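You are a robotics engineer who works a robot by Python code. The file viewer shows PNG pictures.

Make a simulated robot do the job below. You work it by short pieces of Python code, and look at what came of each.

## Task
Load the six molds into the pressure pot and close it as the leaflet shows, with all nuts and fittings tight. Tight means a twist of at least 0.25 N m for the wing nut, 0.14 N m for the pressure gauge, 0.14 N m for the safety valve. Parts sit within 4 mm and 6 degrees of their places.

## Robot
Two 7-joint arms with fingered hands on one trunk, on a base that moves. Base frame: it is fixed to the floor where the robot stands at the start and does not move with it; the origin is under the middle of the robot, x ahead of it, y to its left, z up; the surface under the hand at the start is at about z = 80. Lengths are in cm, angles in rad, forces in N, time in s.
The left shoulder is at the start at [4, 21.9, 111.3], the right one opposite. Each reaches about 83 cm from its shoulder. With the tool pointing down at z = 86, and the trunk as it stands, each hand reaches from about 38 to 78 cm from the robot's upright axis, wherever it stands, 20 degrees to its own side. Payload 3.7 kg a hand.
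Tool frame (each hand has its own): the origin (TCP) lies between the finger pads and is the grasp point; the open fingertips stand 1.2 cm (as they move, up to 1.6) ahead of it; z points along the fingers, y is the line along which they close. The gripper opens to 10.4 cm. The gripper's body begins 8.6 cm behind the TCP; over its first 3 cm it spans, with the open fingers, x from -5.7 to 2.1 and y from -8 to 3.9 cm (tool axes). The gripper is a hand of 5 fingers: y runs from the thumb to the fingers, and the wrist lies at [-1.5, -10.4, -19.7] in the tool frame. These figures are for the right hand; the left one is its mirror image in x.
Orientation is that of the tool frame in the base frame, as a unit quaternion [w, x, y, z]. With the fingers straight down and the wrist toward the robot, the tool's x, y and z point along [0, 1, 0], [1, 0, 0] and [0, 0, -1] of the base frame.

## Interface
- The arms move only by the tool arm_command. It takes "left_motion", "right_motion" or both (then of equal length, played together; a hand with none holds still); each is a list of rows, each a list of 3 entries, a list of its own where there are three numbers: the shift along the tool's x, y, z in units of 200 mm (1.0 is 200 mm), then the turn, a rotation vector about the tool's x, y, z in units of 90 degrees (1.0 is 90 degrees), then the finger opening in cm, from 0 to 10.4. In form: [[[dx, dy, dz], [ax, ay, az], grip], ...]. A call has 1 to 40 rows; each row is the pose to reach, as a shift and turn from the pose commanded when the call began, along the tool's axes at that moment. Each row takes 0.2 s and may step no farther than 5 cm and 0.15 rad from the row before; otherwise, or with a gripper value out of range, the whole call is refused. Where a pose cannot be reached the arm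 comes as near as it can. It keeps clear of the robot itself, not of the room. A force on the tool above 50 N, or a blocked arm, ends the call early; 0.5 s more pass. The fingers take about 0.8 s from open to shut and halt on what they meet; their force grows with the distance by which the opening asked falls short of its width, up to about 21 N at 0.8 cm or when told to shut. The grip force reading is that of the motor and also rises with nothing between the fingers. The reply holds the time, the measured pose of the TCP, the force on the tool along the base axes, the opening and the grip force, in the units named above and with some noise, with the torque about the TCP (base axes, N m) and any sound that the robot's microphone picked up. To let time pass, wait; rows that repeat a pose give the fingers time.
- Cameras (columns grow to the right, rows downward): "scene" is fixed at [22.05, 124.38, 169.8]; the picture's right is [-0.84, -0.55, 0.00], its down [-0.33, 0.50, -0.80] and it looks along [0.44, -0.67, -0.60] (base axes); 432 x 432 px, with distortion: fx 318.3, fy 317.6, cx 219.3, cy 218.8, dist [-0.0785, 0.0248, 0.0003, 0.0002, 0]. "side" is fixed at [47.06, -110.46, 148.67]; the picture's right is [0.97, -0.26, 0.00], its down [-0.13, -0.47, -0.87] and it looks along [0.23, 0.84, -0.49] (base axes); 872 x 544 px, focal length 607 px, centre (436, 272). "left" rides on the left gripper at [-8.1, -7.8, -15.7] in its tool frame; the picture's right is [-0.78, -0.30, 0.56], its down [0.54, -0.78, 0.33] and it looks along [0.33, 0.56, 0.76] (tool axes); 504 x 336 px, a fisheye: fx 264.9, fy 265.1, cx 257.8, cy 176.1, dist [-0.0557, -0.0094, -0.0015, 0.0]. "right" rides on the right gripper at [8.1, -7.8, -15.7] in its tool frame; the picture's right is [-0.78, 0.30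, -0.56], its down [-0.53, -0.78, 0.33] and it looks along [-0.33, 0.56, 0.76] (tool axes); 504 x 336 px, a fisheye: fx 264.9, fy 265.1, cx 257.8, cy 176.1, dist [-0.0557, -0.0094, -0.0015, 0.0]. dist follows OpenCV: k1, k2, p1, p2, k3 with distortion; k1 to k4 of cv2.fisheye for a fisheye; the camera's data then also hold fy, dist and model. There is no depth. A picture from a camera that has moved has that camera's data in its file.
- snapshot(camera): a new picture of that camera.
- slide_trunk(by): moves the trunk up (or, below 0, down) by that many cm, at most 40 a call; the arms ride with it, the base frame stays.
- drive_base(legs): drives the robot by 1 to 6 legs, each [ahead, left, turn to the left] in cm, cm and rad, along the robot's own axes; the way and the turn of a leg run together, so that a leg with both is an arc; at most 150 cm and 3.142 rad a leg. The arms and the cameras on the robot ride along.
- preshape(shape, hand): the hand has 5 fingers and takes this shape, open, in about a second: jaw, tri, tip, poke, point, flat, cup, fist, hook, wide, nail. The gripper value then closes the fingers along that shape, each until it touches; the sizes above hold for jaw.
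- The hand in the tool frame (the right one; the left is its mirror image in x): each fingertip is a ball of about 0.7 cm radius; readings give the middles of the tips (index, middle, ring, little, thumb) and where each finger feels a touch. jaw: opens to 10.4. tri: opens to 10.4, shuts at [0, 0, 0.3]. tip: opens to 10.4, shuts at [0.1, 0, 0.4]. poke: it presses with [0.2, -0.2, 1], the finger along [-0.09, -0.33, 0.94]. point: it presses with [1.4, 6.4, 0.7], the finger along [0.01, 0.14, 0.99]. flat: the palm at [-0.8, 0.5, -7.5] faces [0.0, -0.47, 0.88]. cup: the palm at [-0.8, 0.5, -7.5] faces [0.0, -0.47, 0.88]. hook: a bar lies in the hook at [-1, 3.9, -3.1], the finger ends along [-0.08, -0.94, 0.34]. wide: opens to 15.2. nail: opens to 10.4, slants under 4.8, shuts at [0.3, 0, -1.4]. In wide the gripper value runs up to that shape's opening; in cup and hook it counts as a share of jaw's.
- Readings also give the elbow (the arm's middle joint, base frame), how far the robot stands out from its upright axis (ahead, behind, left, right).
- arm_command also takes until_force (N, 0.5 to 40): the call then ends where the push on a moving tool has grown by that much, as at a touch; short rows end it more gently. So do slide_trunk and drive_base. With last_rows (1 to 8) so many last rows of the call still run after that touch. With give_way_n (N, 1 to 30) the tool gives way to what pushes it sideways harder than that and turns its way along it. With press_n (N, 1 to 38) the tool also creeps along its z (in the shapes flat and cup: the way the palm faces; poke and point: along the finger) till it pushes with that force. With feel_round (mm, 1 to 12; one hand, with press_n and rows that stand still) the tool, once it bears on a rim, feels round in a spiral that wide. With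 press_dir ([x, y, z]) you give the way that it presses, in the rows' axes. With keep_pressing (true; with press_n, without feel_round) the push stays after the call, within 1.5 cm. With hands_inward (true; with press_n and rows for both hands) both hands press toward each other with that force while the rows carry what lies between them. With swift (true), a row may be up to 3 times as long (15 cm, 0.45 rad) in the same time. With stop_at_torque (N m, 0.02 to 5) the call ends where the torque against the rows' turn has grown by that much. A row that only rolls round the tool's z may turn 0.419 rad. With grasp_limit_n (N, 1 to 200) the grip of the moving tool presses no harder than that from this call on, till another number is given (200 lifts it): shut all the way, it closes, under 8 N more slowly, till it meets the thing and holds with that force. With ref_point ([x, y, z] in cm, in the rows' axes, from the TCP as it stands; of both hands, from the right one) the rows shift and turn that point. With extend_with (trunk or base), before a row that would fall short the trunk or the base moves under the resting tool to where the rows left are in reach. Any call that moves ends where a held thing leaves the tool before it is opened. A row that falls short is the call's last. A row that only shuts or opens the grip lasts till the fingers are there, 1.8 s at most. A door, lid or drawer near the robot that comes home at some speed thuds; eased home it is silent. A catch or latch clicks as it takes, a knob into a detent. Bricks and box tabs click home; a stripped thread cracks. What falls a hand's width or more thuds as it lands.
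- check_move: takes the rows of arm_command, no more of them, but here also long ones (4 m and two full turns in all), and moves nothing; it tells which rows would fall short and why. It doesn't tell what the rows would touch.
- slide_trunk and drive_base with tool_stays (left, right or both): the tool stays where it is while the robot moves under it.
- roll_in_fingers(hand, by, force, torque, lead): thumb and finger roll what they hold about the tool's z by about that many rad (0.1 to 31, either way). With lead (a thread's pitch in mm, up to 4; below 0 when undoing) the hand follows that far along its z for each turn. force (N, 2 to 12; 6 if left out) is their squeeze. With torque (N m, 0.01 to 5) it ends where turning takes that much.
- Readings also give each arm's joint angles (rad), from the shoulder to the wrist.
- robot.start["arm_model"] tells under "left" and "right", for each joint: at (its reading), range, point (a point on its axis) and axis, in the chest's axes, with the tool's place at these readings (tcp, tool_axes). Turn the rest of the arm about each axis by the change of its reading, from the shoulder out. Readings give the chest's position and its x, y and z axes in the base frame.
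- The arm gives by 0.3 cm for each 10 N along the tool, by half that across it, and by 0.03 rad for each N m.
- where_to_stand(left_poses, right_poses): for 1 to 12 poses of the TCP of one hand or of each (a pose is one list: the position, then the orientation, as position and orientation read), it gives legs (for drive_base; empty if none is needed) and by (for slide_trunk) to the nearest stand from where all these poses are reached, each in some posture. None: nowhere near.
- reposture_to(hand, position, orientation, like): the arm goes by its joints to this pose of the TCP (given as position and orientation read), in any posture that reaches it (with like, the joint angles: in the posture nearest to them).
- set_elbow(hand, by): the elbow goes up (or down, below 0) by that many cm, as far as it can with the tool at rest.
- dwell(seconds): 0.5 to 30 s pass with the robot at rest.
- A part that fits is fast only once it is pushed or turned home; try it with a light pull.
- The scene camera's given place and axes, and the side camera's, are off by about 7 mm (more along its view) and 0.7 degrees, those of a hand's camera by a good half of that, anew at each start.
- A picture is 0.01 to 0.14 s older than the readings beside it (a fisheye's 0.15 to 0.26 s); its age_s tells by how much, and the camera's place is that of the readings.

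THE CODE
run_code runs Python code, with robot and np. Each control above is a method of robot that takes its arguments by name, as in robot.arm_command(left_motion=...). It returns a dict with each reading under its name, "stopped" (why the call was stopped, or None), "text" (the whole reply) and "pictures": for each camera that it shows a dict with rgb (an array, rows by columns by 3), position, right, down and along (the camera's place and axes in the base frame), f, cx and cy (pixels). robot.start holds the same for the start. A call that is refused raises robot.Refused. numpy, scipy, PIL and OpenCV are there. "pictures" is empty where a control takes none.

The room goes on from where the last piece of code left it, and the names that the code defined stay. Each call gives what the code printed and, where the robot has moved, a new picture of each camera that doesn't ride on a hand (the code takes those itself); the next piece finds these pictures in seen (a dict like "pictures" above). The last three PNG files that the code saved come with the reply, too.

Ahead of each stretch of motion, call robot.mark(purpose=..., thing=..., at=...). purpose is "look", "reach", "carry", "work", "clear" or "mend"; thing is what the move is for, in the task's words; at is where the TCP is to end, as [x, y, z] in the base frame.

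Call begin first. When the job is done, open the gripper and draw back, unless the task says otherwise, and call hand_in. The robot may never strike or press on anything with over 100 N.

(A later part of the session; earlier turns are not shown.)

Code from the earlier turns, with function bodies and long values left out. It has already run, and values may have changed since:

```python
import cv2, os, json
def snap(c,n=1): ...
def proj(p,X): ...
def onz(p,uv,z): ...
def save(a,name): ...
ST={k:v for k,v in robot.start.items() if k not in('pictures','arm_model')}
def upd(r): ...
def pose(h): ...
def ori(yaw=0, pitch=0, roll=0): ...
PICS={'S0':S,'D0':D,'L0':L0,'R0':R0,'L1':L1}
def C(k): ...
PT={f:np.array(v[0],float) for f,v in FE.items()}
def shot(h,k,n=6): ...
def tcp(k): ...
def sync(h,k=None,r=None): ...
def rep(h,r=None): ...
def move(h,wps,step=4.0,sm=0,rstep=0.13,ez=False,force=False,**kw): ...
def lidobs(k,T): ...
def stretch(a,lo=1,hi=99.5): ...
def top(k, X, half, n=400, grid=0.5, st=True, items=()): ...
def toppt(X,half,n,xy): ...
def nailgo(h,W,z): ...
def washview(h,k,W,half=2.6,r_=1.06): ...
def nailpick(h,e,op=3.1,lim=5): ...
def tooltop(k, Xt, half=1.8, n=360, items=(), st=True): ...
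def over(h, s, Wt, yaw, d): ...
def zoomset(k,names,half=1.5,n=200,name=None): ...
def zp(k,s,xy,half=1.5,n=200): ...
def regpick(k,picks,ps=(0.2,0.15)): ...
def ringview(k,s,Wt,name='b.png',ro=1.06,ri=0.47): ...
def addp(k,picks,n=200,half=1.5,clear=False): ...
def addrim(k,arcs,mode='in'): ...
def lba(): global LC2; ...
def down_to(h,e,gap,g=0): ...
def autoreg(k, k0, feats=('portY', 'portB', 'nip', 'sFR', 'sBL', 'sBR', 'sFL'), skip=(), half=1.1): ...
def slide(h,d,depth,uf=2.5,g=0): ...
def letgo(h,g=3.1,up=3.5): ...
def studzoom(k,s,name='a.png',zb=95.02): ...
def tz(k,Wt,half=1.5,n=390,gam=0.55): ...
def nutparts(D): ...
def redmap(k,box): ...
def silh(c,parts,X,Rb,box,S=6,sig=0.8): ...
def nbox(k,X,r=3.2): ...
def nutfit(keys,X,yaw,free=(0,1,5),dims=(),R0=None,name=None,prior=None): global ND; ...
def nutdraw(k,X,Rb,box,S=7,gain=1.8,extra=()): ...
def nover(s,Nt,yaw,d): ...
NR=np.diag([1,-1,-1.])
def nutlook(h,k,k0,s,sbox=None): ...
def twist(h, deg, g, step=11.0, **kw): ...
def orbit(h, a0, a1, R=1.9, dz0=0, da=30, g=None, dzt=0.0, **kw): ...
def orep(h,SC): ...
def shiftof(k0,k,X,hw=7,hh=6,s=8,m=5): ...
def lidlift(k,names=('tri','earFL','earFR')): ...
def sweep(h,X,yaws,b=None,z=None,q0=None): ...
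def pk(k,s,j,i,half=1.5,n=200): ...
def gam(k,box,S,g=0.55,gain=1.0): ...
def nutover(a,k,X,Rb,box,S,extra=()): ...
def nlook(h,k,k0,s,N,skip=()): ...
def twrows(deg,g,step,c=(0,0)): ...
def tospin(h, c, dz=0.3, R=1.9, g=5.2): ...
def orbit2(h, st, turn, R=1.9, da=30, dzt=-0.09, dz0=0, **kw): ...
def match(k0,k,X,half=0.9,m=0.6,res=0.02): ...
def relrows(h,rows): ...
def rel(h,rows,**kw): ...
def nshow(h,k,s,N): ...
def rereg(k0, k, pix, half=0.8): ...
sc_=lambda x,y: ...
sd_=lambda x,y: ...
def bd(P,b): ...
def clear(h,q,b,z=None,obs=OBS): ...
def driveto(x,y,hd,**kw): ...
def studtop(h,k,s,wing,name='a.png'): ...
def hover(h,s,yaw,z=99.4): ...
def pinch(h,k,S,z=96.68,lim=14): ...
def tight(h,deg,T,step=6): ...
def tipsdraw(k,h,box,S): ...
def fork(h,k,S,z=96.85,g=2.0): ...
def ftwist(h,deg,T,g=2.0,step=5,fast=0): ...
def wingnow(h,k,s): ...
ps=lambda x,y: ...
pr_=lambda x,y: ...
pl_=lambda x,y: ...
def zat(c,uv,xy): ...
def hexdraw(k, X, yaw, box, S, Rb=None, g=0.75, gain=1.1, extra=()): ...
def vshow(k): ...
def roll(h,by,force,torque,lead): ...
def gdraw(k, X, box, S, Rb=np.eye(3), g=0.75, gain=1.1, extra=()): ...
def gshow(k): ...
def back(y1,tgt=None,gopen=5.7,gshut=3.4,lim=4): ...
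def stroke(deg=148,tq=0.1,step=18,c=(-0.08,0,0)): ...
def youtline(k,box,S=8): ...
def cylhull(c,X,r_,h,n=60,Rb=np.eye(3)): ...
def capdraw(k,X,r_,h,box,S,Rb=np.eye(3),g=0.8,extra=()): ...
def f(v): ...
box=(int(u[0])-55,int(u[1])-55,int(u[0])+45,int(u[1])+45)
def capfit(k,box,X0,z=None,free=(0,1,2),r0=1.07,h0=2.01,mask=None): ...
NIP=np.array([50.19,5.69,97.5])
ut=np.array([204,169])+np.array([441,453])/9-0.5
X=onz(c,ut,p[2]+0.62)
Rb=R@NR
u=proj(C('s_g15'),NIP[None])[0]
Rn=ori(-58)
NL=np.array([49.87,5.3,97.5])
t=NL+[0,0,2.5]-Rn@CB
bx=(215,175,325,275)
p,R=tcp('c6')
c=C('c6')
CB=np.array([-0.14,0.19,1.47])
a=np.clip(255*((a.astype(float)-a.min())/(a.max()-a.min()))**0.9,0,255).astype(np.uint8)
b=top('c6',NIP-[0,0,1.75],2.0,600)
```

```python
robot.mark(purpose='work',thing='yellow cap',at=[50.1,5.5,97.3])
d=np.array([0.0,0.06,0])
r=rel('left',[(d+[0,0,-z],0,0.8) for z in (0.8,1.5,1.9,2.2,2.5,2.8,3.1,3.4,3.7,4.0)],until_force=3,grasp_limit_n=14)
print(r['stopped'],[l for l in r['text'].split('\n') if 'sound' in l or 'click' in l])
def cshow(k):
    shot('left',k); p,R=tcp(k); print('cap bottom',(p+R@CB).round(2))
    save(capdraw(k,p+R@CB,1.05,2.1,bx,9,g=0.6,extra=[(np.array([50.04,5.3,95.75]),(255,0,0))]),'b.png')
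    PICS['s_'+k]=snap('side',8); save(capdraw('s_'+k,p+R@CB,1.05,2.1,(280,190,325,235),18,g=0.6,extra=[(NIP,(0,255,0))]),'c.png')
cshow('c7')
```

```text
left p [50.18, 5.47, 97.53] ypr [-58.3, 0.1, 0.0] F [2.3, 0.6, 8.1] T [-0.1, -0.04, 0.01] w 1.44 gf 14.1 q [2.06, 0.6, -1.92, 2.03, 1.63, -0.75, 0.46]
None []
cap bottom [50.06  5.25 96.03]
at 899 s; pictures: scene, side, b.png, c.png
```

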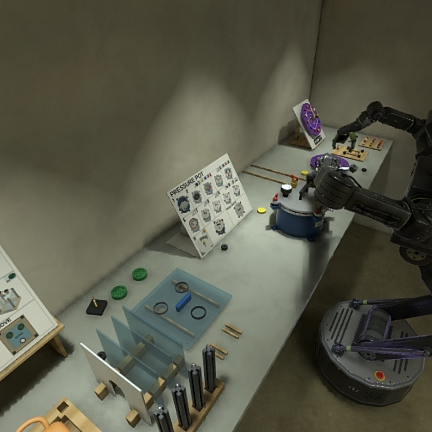

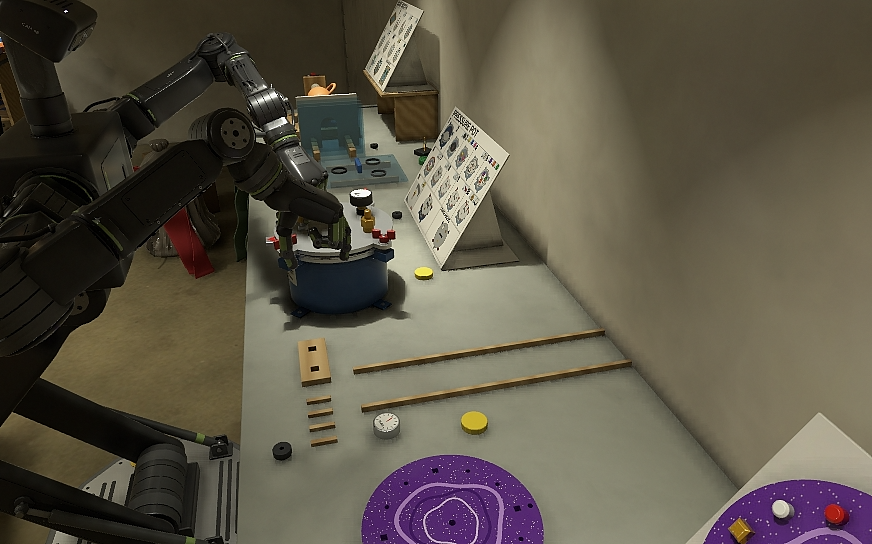

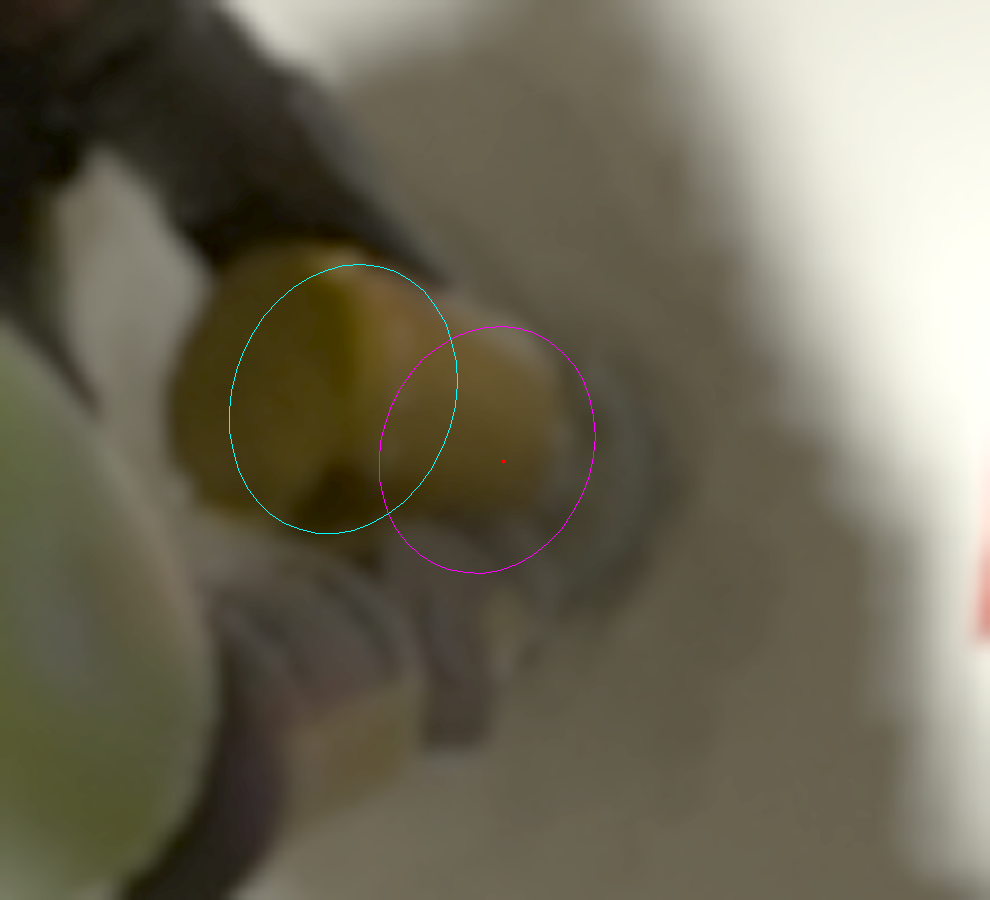

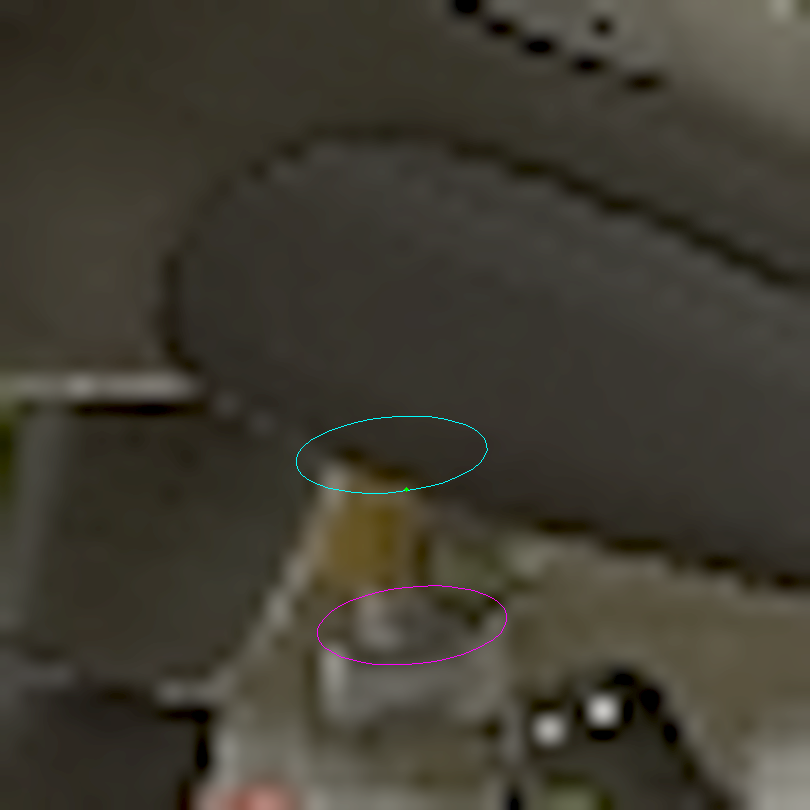

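```python
print(r['text'][:900])
def enh(k,box,S,lo=0.5,hi=80,g=0.8):
    im=np.asarray(PICS[k]['rgb'],float)[box[1]:box[3],box[0]:box[2]]; l,h=np.percentile(im,lo),np.percentile(im,hi)
    im=cv2.resize(im,None,fx=S,fy=S,interpolation=cv2.INTER_CUBIC); return (255*np.clip((im-l)/(h-l),0,1)**g).astype(np.uint8)
shot('left','c7b',16)
save(enh('c7b',(222,190,302,260),12,hi=88),'a.png')
save(enh('c6',(222,190,302,260),12,hi=85),'b.png')
shot('right','c7r',8); u=proj(C('c7r'),NIP[None])[0]; print(u)
PICS['sc7']=snap('scene',12); u=proj(C('sc7'),NIP[None])[0]; print(u)
save(np.concatenate([enh('sc7',(int(u[0])-20,int(u[1])-20,int(u[0])+20,int(u[1])+20),14,hi=99),enh('s_c7',(282,200,322,240),14,hi=98)],1),'c.png')
```

```text
clock: 899.1
left_position: [50.27, 5.46, 97.56]
left_orientation: [0.001, 0.962, 0.273, 0.001]
left_contact_force: [2.3, 0.6, 8.1]
left_wrist_torque: [-0.1, -0.04, 0.01]
left_grip_width: 1.44
left_gripper_force: 14.1
left_shape: tip
left_fingertips: [[-0.2, 1.05, 0.31], [0.75, -0.2, -5.96], [2.45, -0.61, -6.6], [3.79, -0.53, -7.04], [-0.05, -1.26, 0.18]]
left_joint angles: [2.059, 0.602, -1.915, 2.033, 1.634, -0.75, 0.456]
left_elbow: [36.98, 42.77, 122.88]
right_position: [50.71, -28.77, 105.88]
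right_orientation: [0.001, 0.676, 0.737, 0.001]
right_contact_force: [-1.0, 0.1, 0.9]
right_wrist_torque: [-0.03, 0.01, 0.04]
right_grip_width: 5.99
right_gripper_force: 0.1
right_shape: tip
right_fingertips: [[0.03, 3.73, 0.39], [-0.96, -0.33, -4.71], [-2.49, -0.78, -5.55], [-3.68, -0.79, -6.24], [0.0, -3.83, 0.33]]
right_joint angles: [2.29, 1.386, -1.822, 2.086, -1.607, 1.37, -2.517]
right_e
[ 6.60566911 59.36876071]
[317.0817793  194.71617535]
at 899 s; pictures: a.png, b.png, c.png
```

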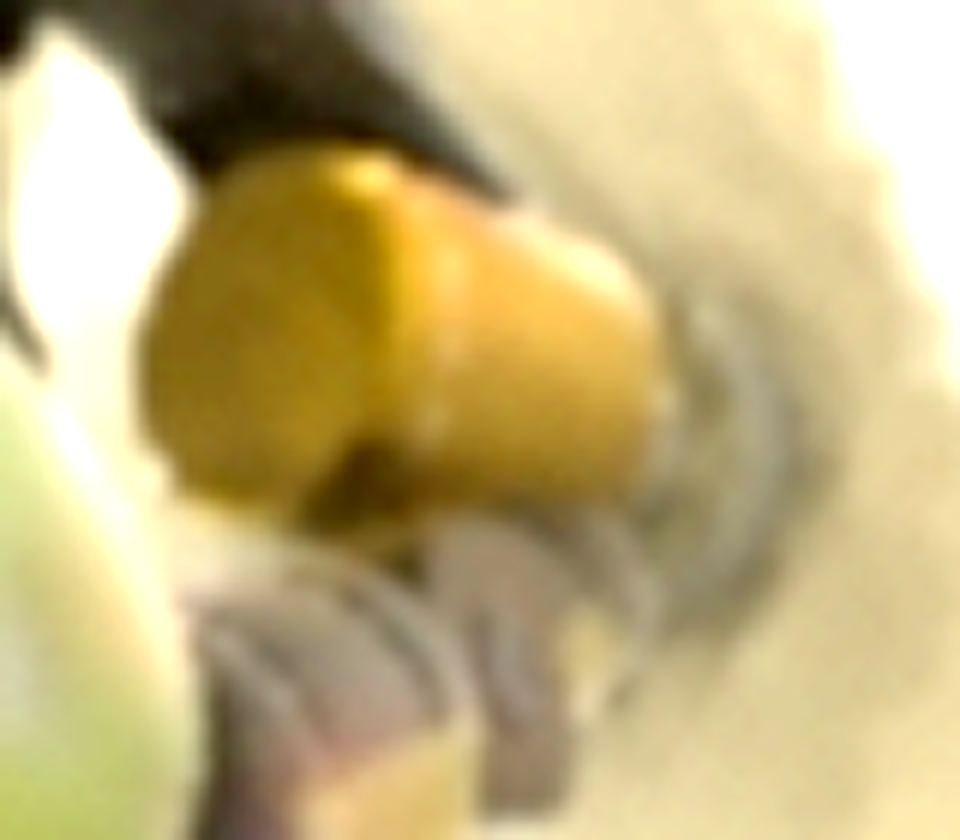

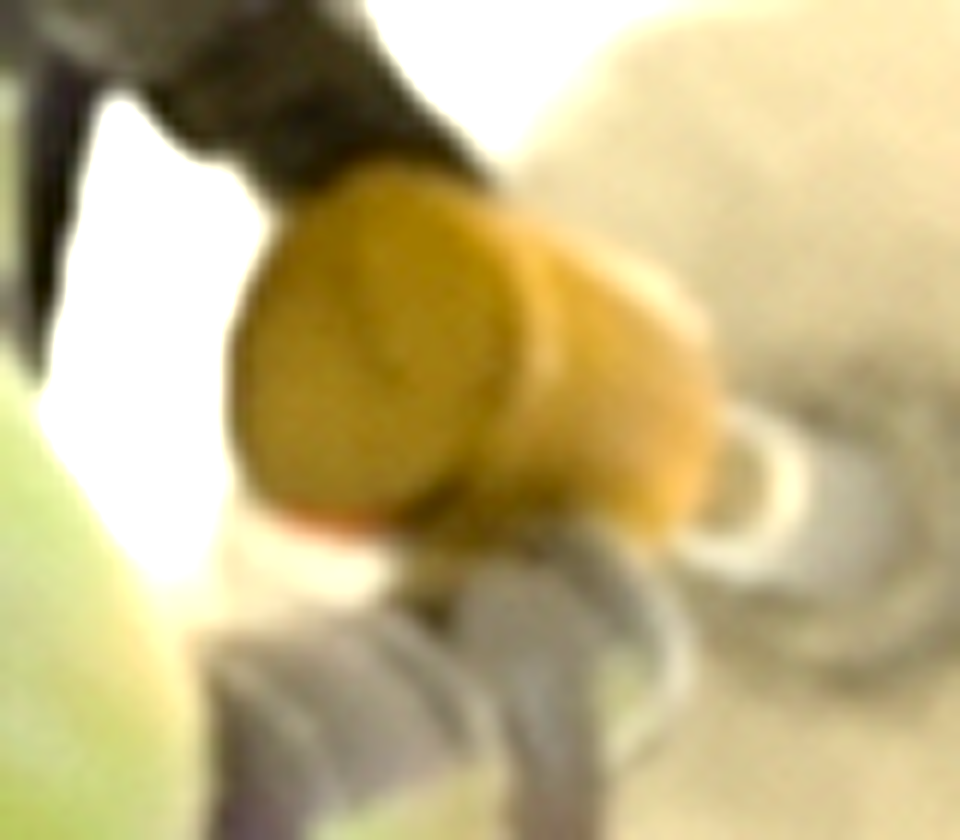

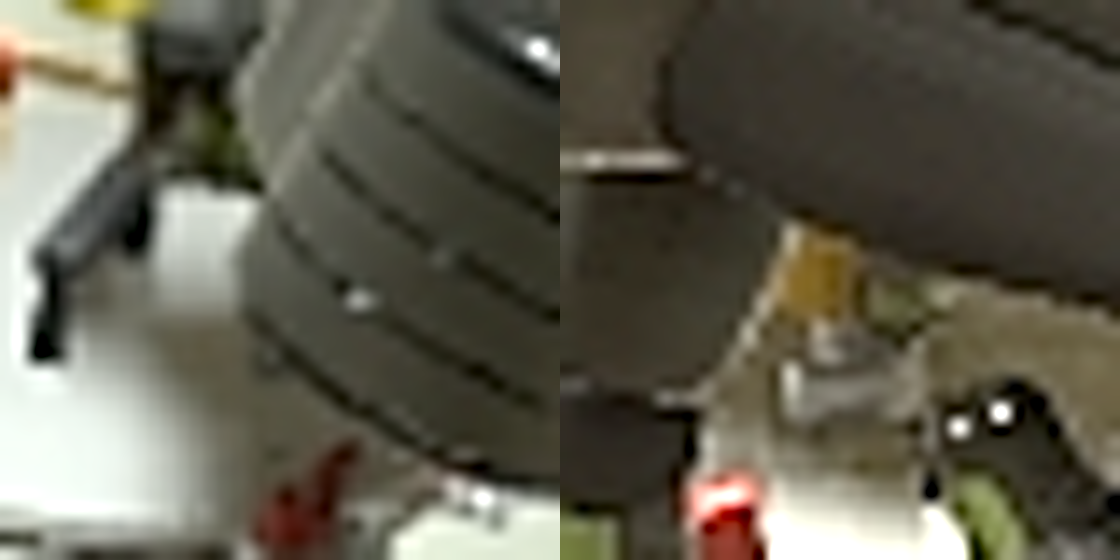

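```python
r=rel('left',[((0,0,0.3),0,3.3),((0,0,0.3),0,3.3),((0,0,0.3),0,3.3),((0,0,1.5),0,3.3),((0,0,3.2),0,3.3)],grasp_limit_n=10)
shot('left','c8',12); p,R=tcp('c8'); print(p)
save(enh('c8',(222,180,322,270),10,hi=80),'a.png')
save(capdraw('c8',np.array([50.04,5.3,95.8]),1.05,2.1,bx,9,g=0.6),'b.png')
PICS['s_c8']=snap('side',8); save(capdraw('s_c8',NIP-[0.07,0,1.7],1.05,2.1,(280,190,325,235),18,g=0.6,extra=[(NIP,(0,255,0))]),'c.png')
```

```text
left p [50.11, 5.51, 100.38] ypr [-58.3, 0.0, 0.1] F [0.9, 0.1, -0.6] T [0.03, -0.04, -0.01] w 3.12 gf 0.0 q [2.1, 0.6, -1.88, 2.01, 1.73, -0.8, 0.4]
[ 50.10391738   5.43552023 100.47022242]
at 901 s; pictures: scene, side, a.png, b.png, c.png
```

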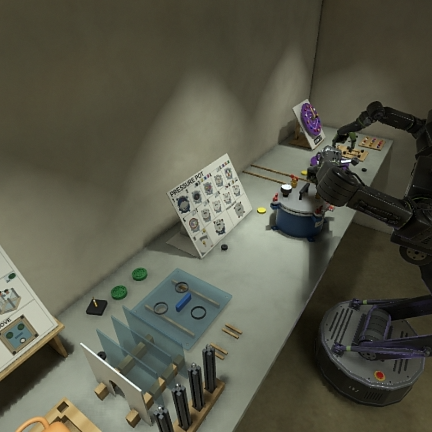

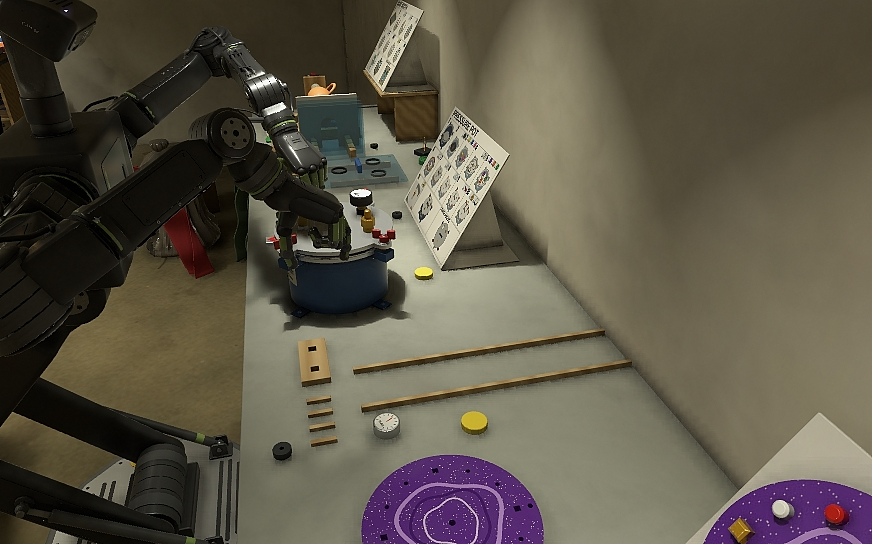

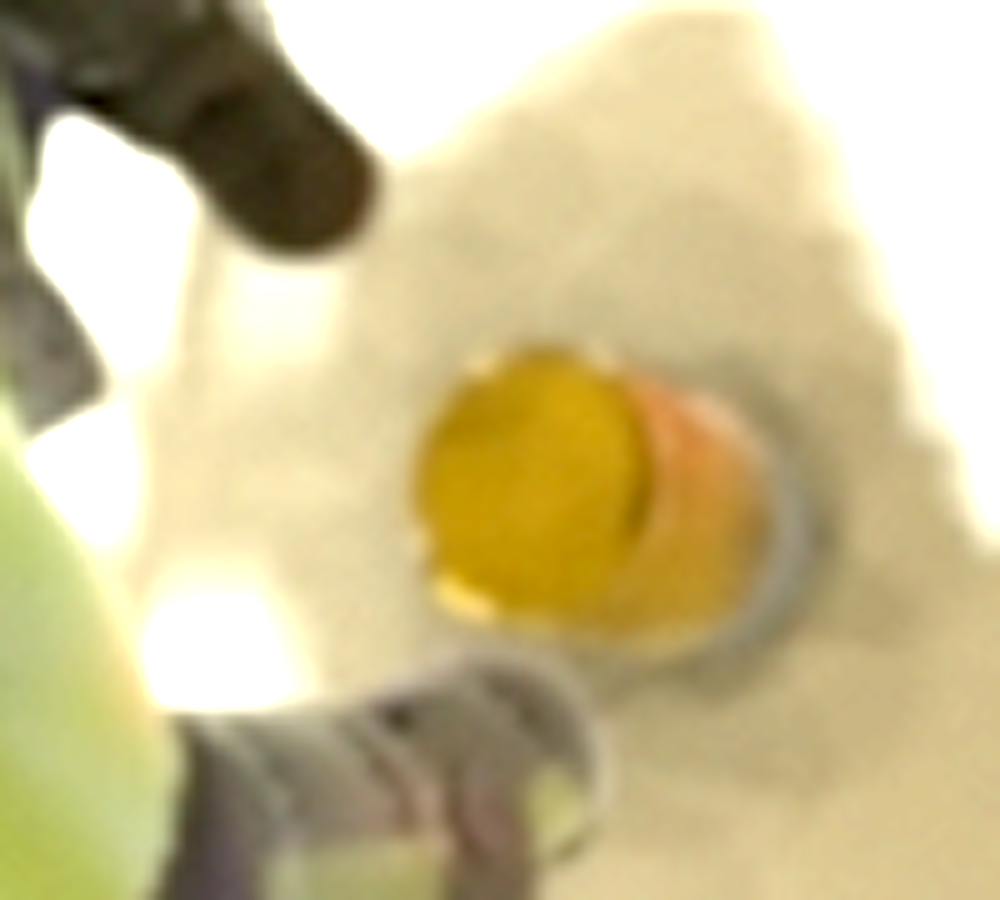

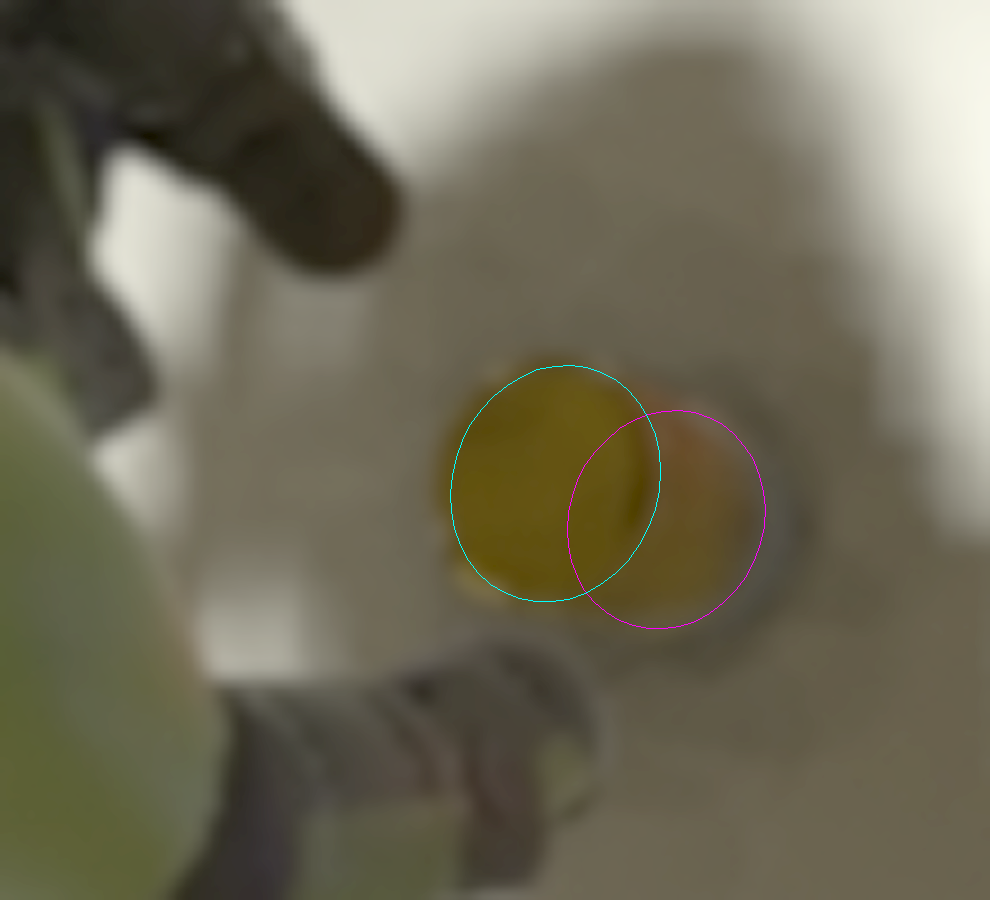

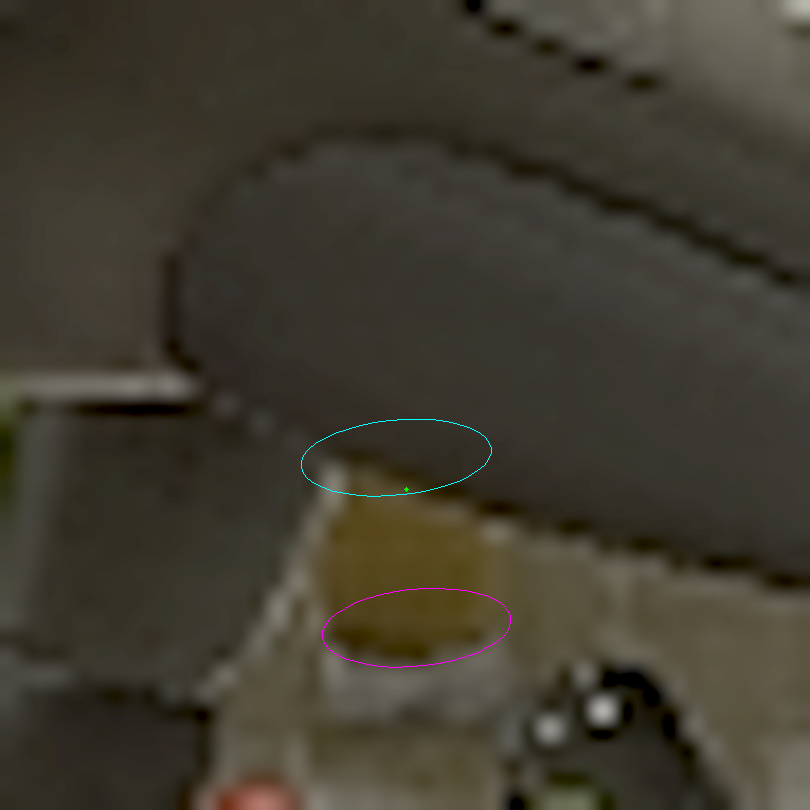

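```python
p,R=pose('left'); d=np.array([50.08,5.36,0])-np.r_[p[:2],0]
r=rel('left',[(d,0,0.0),(d,0,0.0),(d,0,0.0)],grasp_limit_n=8)
print(ST['left_fingertips'])
r=rel('left',[((0,0,-z),0,0.0) for z in (0.4,0.7,0.9,1.1,1.25,1.4,1.55,1.7)],until_force=2.5)
print(r['stopped']); z0=r['left_position'][2]
r=upd(robot.arm_command(left_motion=[[[0,0,0],[0,0,0],0.0]]*8,press_n=16)); sync('left',r=r); rep('left',r)
print(r['text'][-500:]); print('sank',z0-r['left_position'][2])
PICS['s_c9']=snap('side',8); save(np.concatenate([enh('s_c8',(287,208,317,238),16,hi=98),enh('s_c9',(287,208,317,238),16,hi=98)],1),'c.png')
shot('left','c9',8); save(enh('c9',(222,180,322,270),10,hi=80),'a.png')
```

```text
left p [50.21, 5.3, 100.38] ypr [-58.3, -0.0, 0.0] F [0.8, -0.3, -0.3] T [0.03, 0.02, 0.01] w 0.0 gf 1.0 q [2.1, 0.6, -1.88, 2.0, 1.73, -0.8, 0.41]
      {'left_mean force': [0.25, -0.18, -0.25]}
[[-0.1, 0.88, 0.53], [0.86, -0.47, -4.73], [2.49, -0.65, -5.51], [3.59, -0.78, -6.17], [0.05, -0.92, 0.38]]
left p [50.06, 5.44, 99.7] ypr [-58.2, -0.1, -0.0] F [-0.2, 0.3, 0.6] T [-0.06, 0.01, 0.01] w 0.0 gf 7.8 q [2.09, 0.6, -1.88, 2.02, 1.7, -0.79, 0.42]
     stopped in row 5 (left hand): the force on the tool changed by as much as was asked; the commanded pose now lies on the row's line, as far along as the tool got {}
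stopped in row 5 (left hand): the force on the tool changed by as much as was asked; the commanded pose now lies on the row's line, as far along as the tool got
left p [49.94, 5.35, 99.45] ypr [-58.2, 0.3, 0.1] F [-2.3, 1.5, 16.2] T [0.07, 0.02, 0.01] w 0.0 gf 7.7 q [2.09, 0.6, -1.89, 2.02, 1.68, -0.78, 0.44]
      {'left_mean force': [-1.37, 1.19, 12.64], 'left_touch': [None, None, None, None, [0.09, -0.45, 0.77]], 'heard': 'snap'}
4.71], [-2.49, -0.78, -5.55], [-3.68, -0.79, -6.24], [0.0, -3.83, 0.33]]
right_joint angles: [2.288, 1.386, -1.824, 2.087, -1.609, 1.368, -2.517]
right_elbow: [18.61, -48.34, 115.48]
left joints allow a turn about the tool's z of: [3.142, -3.142]
trunk travel left (down, up): [-34.6, 12.5]
robot x, y, heading: [9.07, 4.49, 0.001]
stands out: [47.8, 37.7, 45.1, 59.7]
chest position: [8.59, 4.46, 110.83]
chest axes: [[1.0, -0.0029, 0.0005], [0.0029, 1.0, 0.001], [-0.0005, -0.001, 1.0]]
heard: snap
sank 0.3199999999999932
at 905 s; pictures: scene, side, c.png, a.png
```

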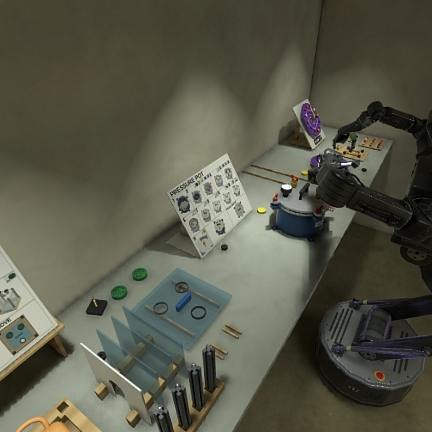

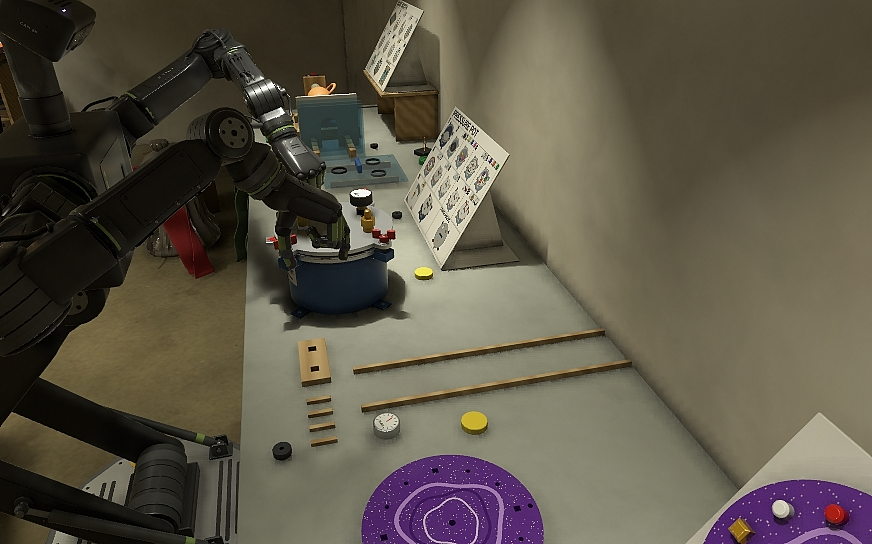

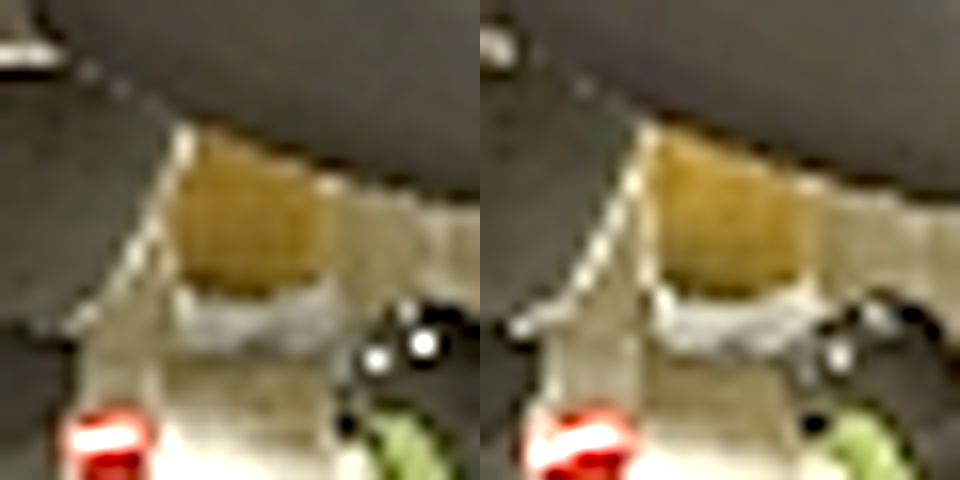

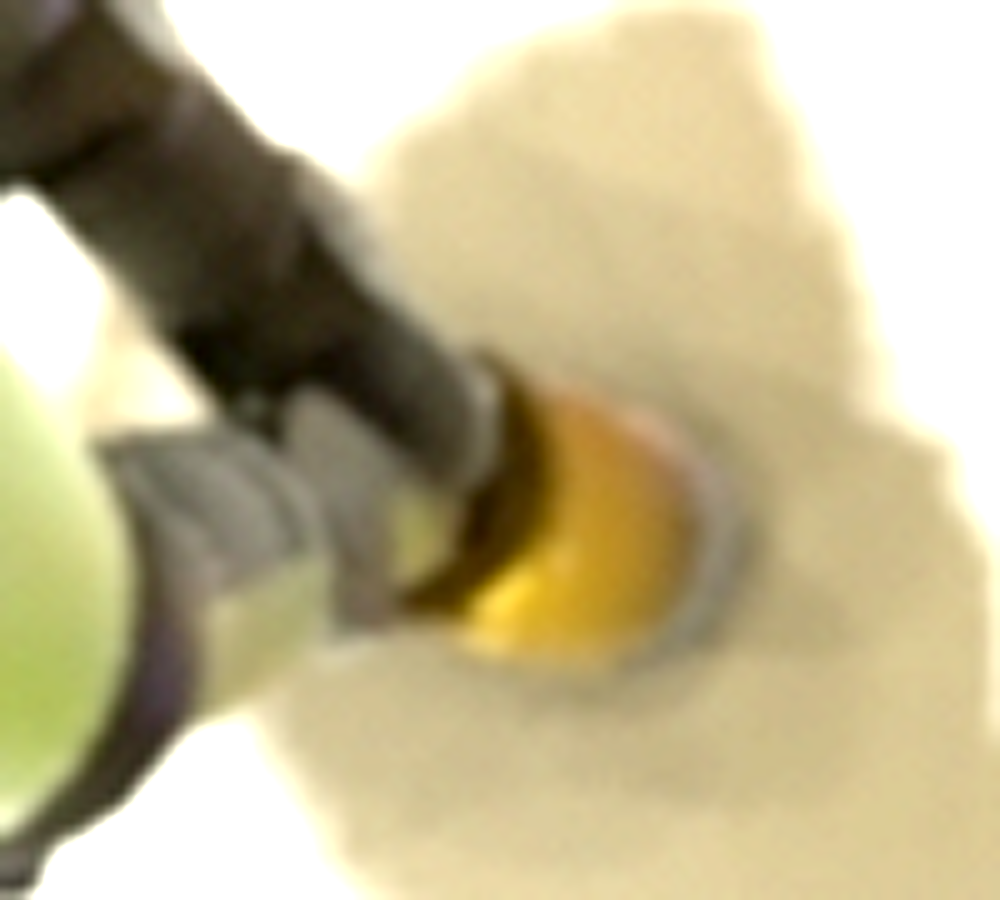

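```python
p,R=pose('left')
d=np.array([50.08,5.42,0])-np.r_[p[:2],0]
r=rel('left',[((0,0,0.7),0,0.0),(d+[0,0,1.0],0,3.3),(d+[0,0,1.0],0,3.3)])
p,R=pose('left'); dz=97.8-p[2]
r=rel('left',[((0,0,dz*0.4),0,3.3),((0,0,dz*0.8),0,3.3),((0,0,dz),0,3.3)],until_force=3); print(r['stopped'])
r=rel('left',[((0,0,0),0,1.2),((0,0,0),0,1.2),((0,0,0),0,1.2)],grasp_limit_n=4)
f0=np.array(r['left_mean force']); shot('left','c10',8)
r=rel('left',[((0,0,z),0,1.2) for z in (0.04,0.08,0.12,0.16,0.16,0.16,0.16)],until_force=2.0)
print(r['stopped'],f0,r.get('left_mean force'),r['left_contact_force'],r.get('heard'))
shot('left','c11',8); PICS['s_c11']=snap('side',8)
save(np.concatenate([enh('c10',(222,180,312,270),6,hi=80),enh('c11',(222,180,312,270),6,hi=80)],1),'a.png')
save(np.concatenate([enh('s_c9',(287,208,317,238),16,hi=98),enh('s_c11',(287,208,317,238),16,hi=98)],1),'c.png')
```

```text
left p [50.07, 5.58, 99.57] ypr [-58.2, -0.2, -0.0] F [-0.4, -0.1, 0.1] T [0.02, -0.03, 0.03] w 3.5 gf 0.1 q [2.09, 0.61, -1.88, 2.02, 1.7, -0.79, 0.42]
left p [50.04, 5.53, 97.84] ypr [-58.3, -0.2, -0.1] F [-0.3, 0.0, 0.6] T [-0.03, 0.02, -0.03] w 3.57 gf 0.1 q [2.06, 0.6, -1.9, 2.04, 1.64, -0.76, 0.46]
None
left p [50.03, 5.53, 97.86] ypr [-58.3, -0.2, -0.1] F [-1.7, 0.9, 0.5] T [-0.01, 0.0, 0.0] w 1.96 gf 3.8 q [2.06, 0.6, -1.9, 2.03, 1.64, -0.76, 0.46]
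      {'left_mean force': [-0.28, 0.66, -0.21], 'left_touch': [[-0.07, 1.03, 0.32], None, None, None, [-0.01, -1.11, 0.28]]}
left p [50.11, 5.44, 97.88] ypr [-58.2, -0.2, -0.0] F [-2.7, 1.2, 0.1] T [0.01, -0.03, 0.05] w 2.01 gf 4.4 q [2.06, 0.6, -1.9, 2.03, 1.64, -0.76, 0.45]
     stopped in row 5 (left hand): the force on the tool changed by as much as was asked; the commanded pose now lies on the row's line, as far along as the tool got {'left_touch': [[-0.02, 0.94, 0.26], None, None, None, [-0.03, -1.06, 0.18]]}
stopped in row 5 (left hand): the force on the tool changed by as much as was asked; the commanded pose now lies on the row's line, as far along as the tool got [-0.28  0.66 -0.21] None [-2.7, 1.2, 0.1] None
at 910 s; pictures: scene, side, a.png, c.png
```

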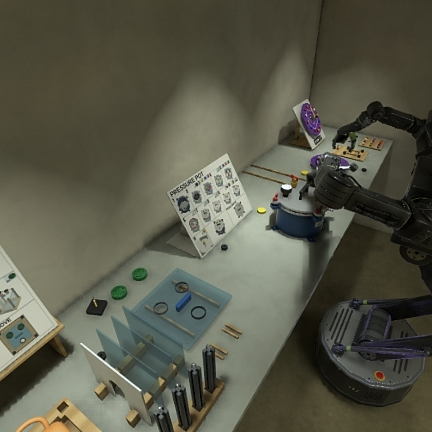

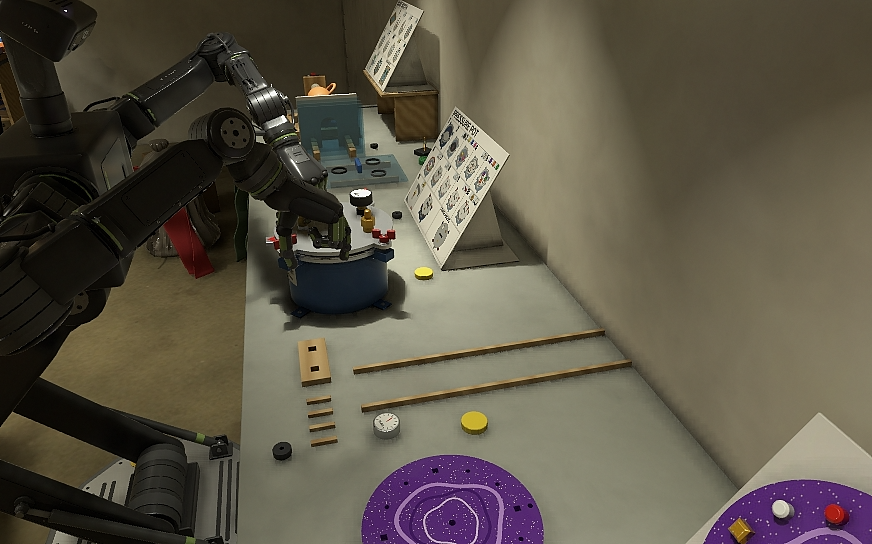

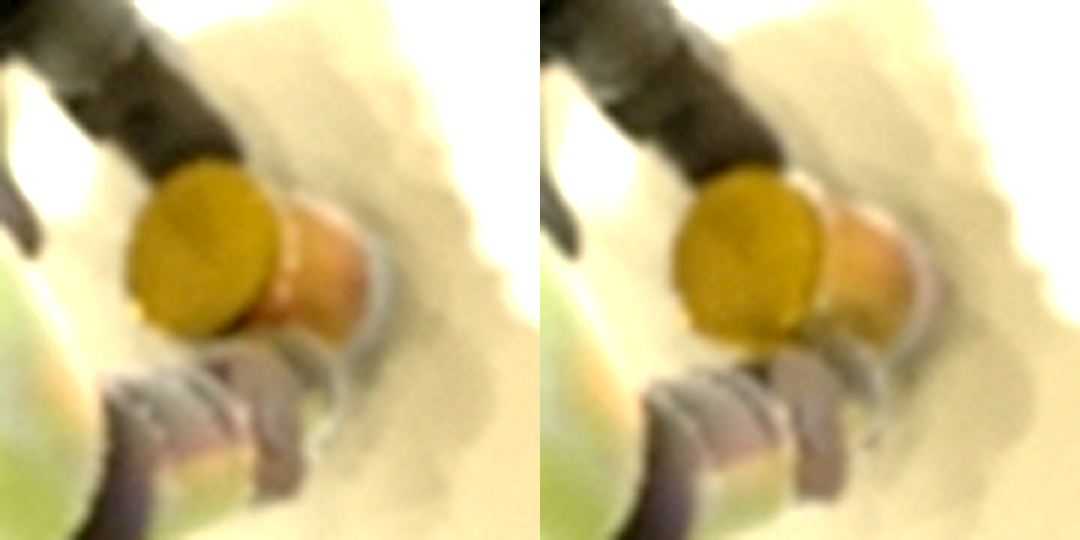

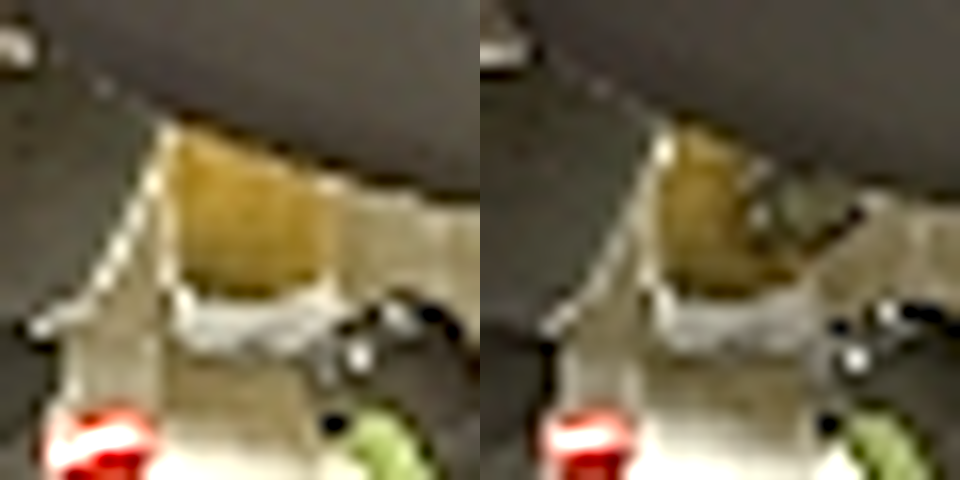

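```python
r=rel('left',[((0,0,z),0,1.2) for z in (0.06,0.12,0.16,0.16,0.16,0.16)])
print(r.get('left_mean force'),r.get('heard'))
shot('left','c12',8); PICS['s_c12']=snap('side',8)
save(np.concatenate([enh('c10',(222,180,312,270),6,hi=80),enh('c12',(222,180,312,270),6,hi=80)],1),'a.png')
save(np.concatenate([enh('s_c9',(287,208,317,238),16,hi=98),enh('s_c12',(287,208,317,238),16,hi=98)],1),'c.png')
```

```text
left p [50.07, 5.49, 97.89] ypr [-58.2, -0.1, -0.1] F [-0.6, 2.1, -0.7] T [-0.05, -0.01, -0.01] w 1.94 gf 4.4 q [2.06, 0.6, -1.9, 2.03, 1.64, -0.76, 0.46]
      {'left_mean force': [-1.09, 1.72, -1.3], 'left_touch': [[0.02, 0.84, 0.3], None, None, None, [0.02, -1.06, 0.21]]}
[-1.09, 1.72, -1.3] None
at 912 s; pictures: scene, side, a.png, c.png
```

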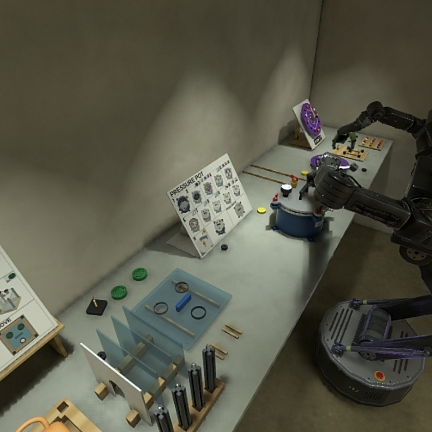

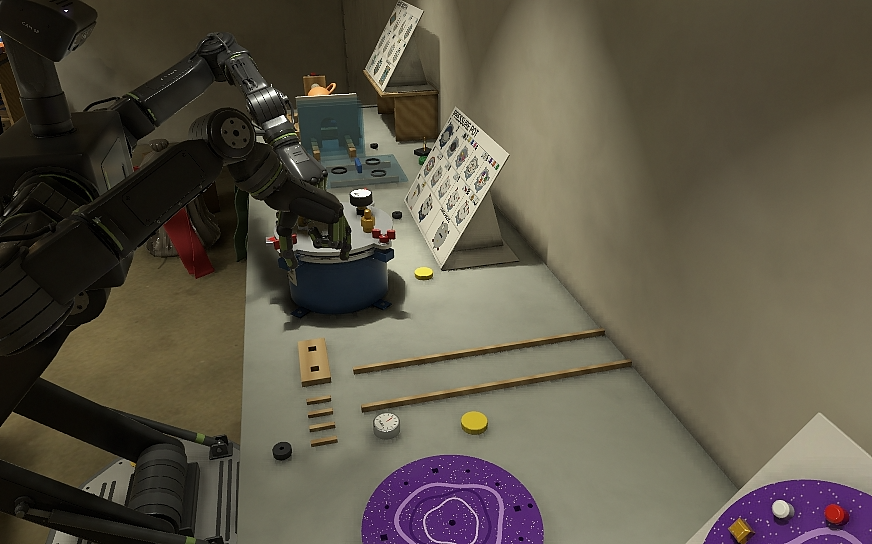

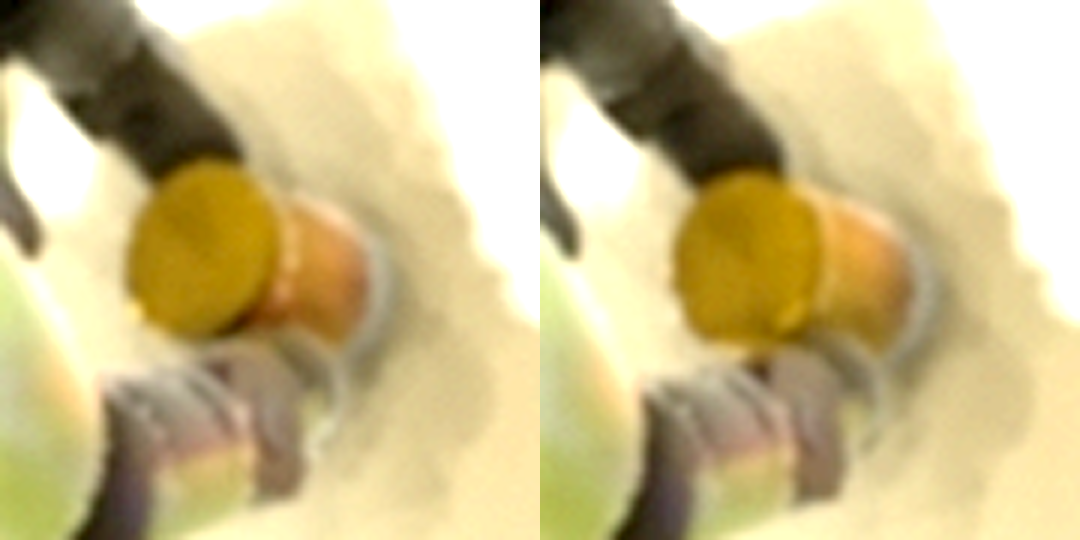

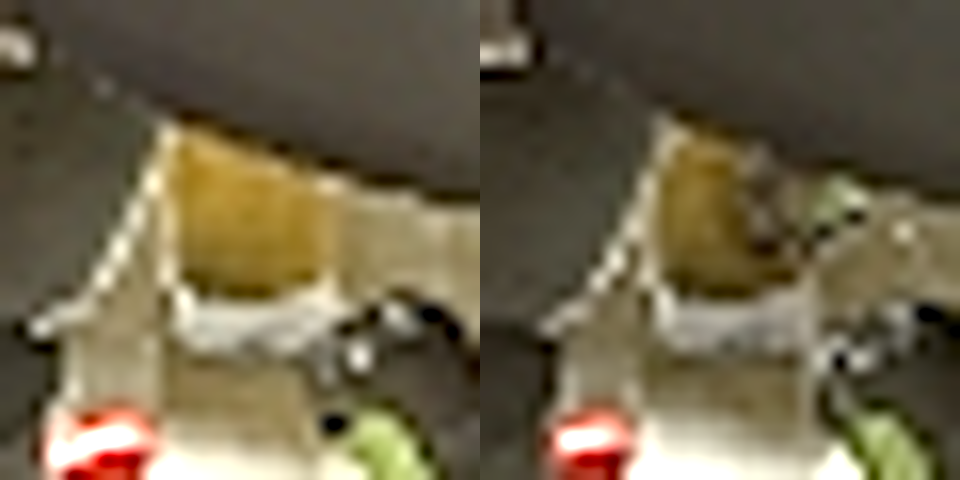

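```python
robot.mark(purpose='clear',thing='yellow cap',at=[50,30,109])
p,R=pose('left')
r=rel('left',[((0,0,-0.05),0,4.0),((0,0,-0.05),0,4.0),((0,0,-0.05),0,4.0)],grasp_limit_n=10)
r=move('left',[(p+[0,0,4],R,4.0,2.0),(p+[0,6,9],ori(-52),6.0),((51,29,109),ori(-42),8.0)],step=4.5,sm=2)
print(r.get('heard'))
shot('left','f1',12); save(gam('f1',(0,0,504,336),2,0.8,1.05),'a.png')
PICS['s_f1']=snap('side',12); save(gam('s_f1',(255,175,405,325),6,0.75,1.1),'b.png')
PICS['sc_f1']=snap('scene',12); save(gam('sc_f1',(255,165,345,255),10,0.75,1.1),'c.png')
```

```text
left p [50.11, 5.47, 97.9] ypr [-58.2, -0.1, -0.1] F [-0.1, 0.3, -0.6] T [0.03, -0.03, -0.02] w 4.07 gf 0.1 q [2.06, 0.6, -1.9, 2.03, 1.64, -0.76, 0.46]
      {'left_mean force': [-0.22, -0.01, -0.06]}
left p [51.09, 28.57, 109.61] ypr [-42.1, -0.0, -0.0] F [0.7, 0.0, -0.1] T [0.04, -0.03, 0.04] w 8.31 gf 0.0 q [2.29, 1.18, -1.8, 1.93, 1.95, -1.24, 0.05]
None
at 915 s; pictures: scene, side, a.png, b.png, c.png
```

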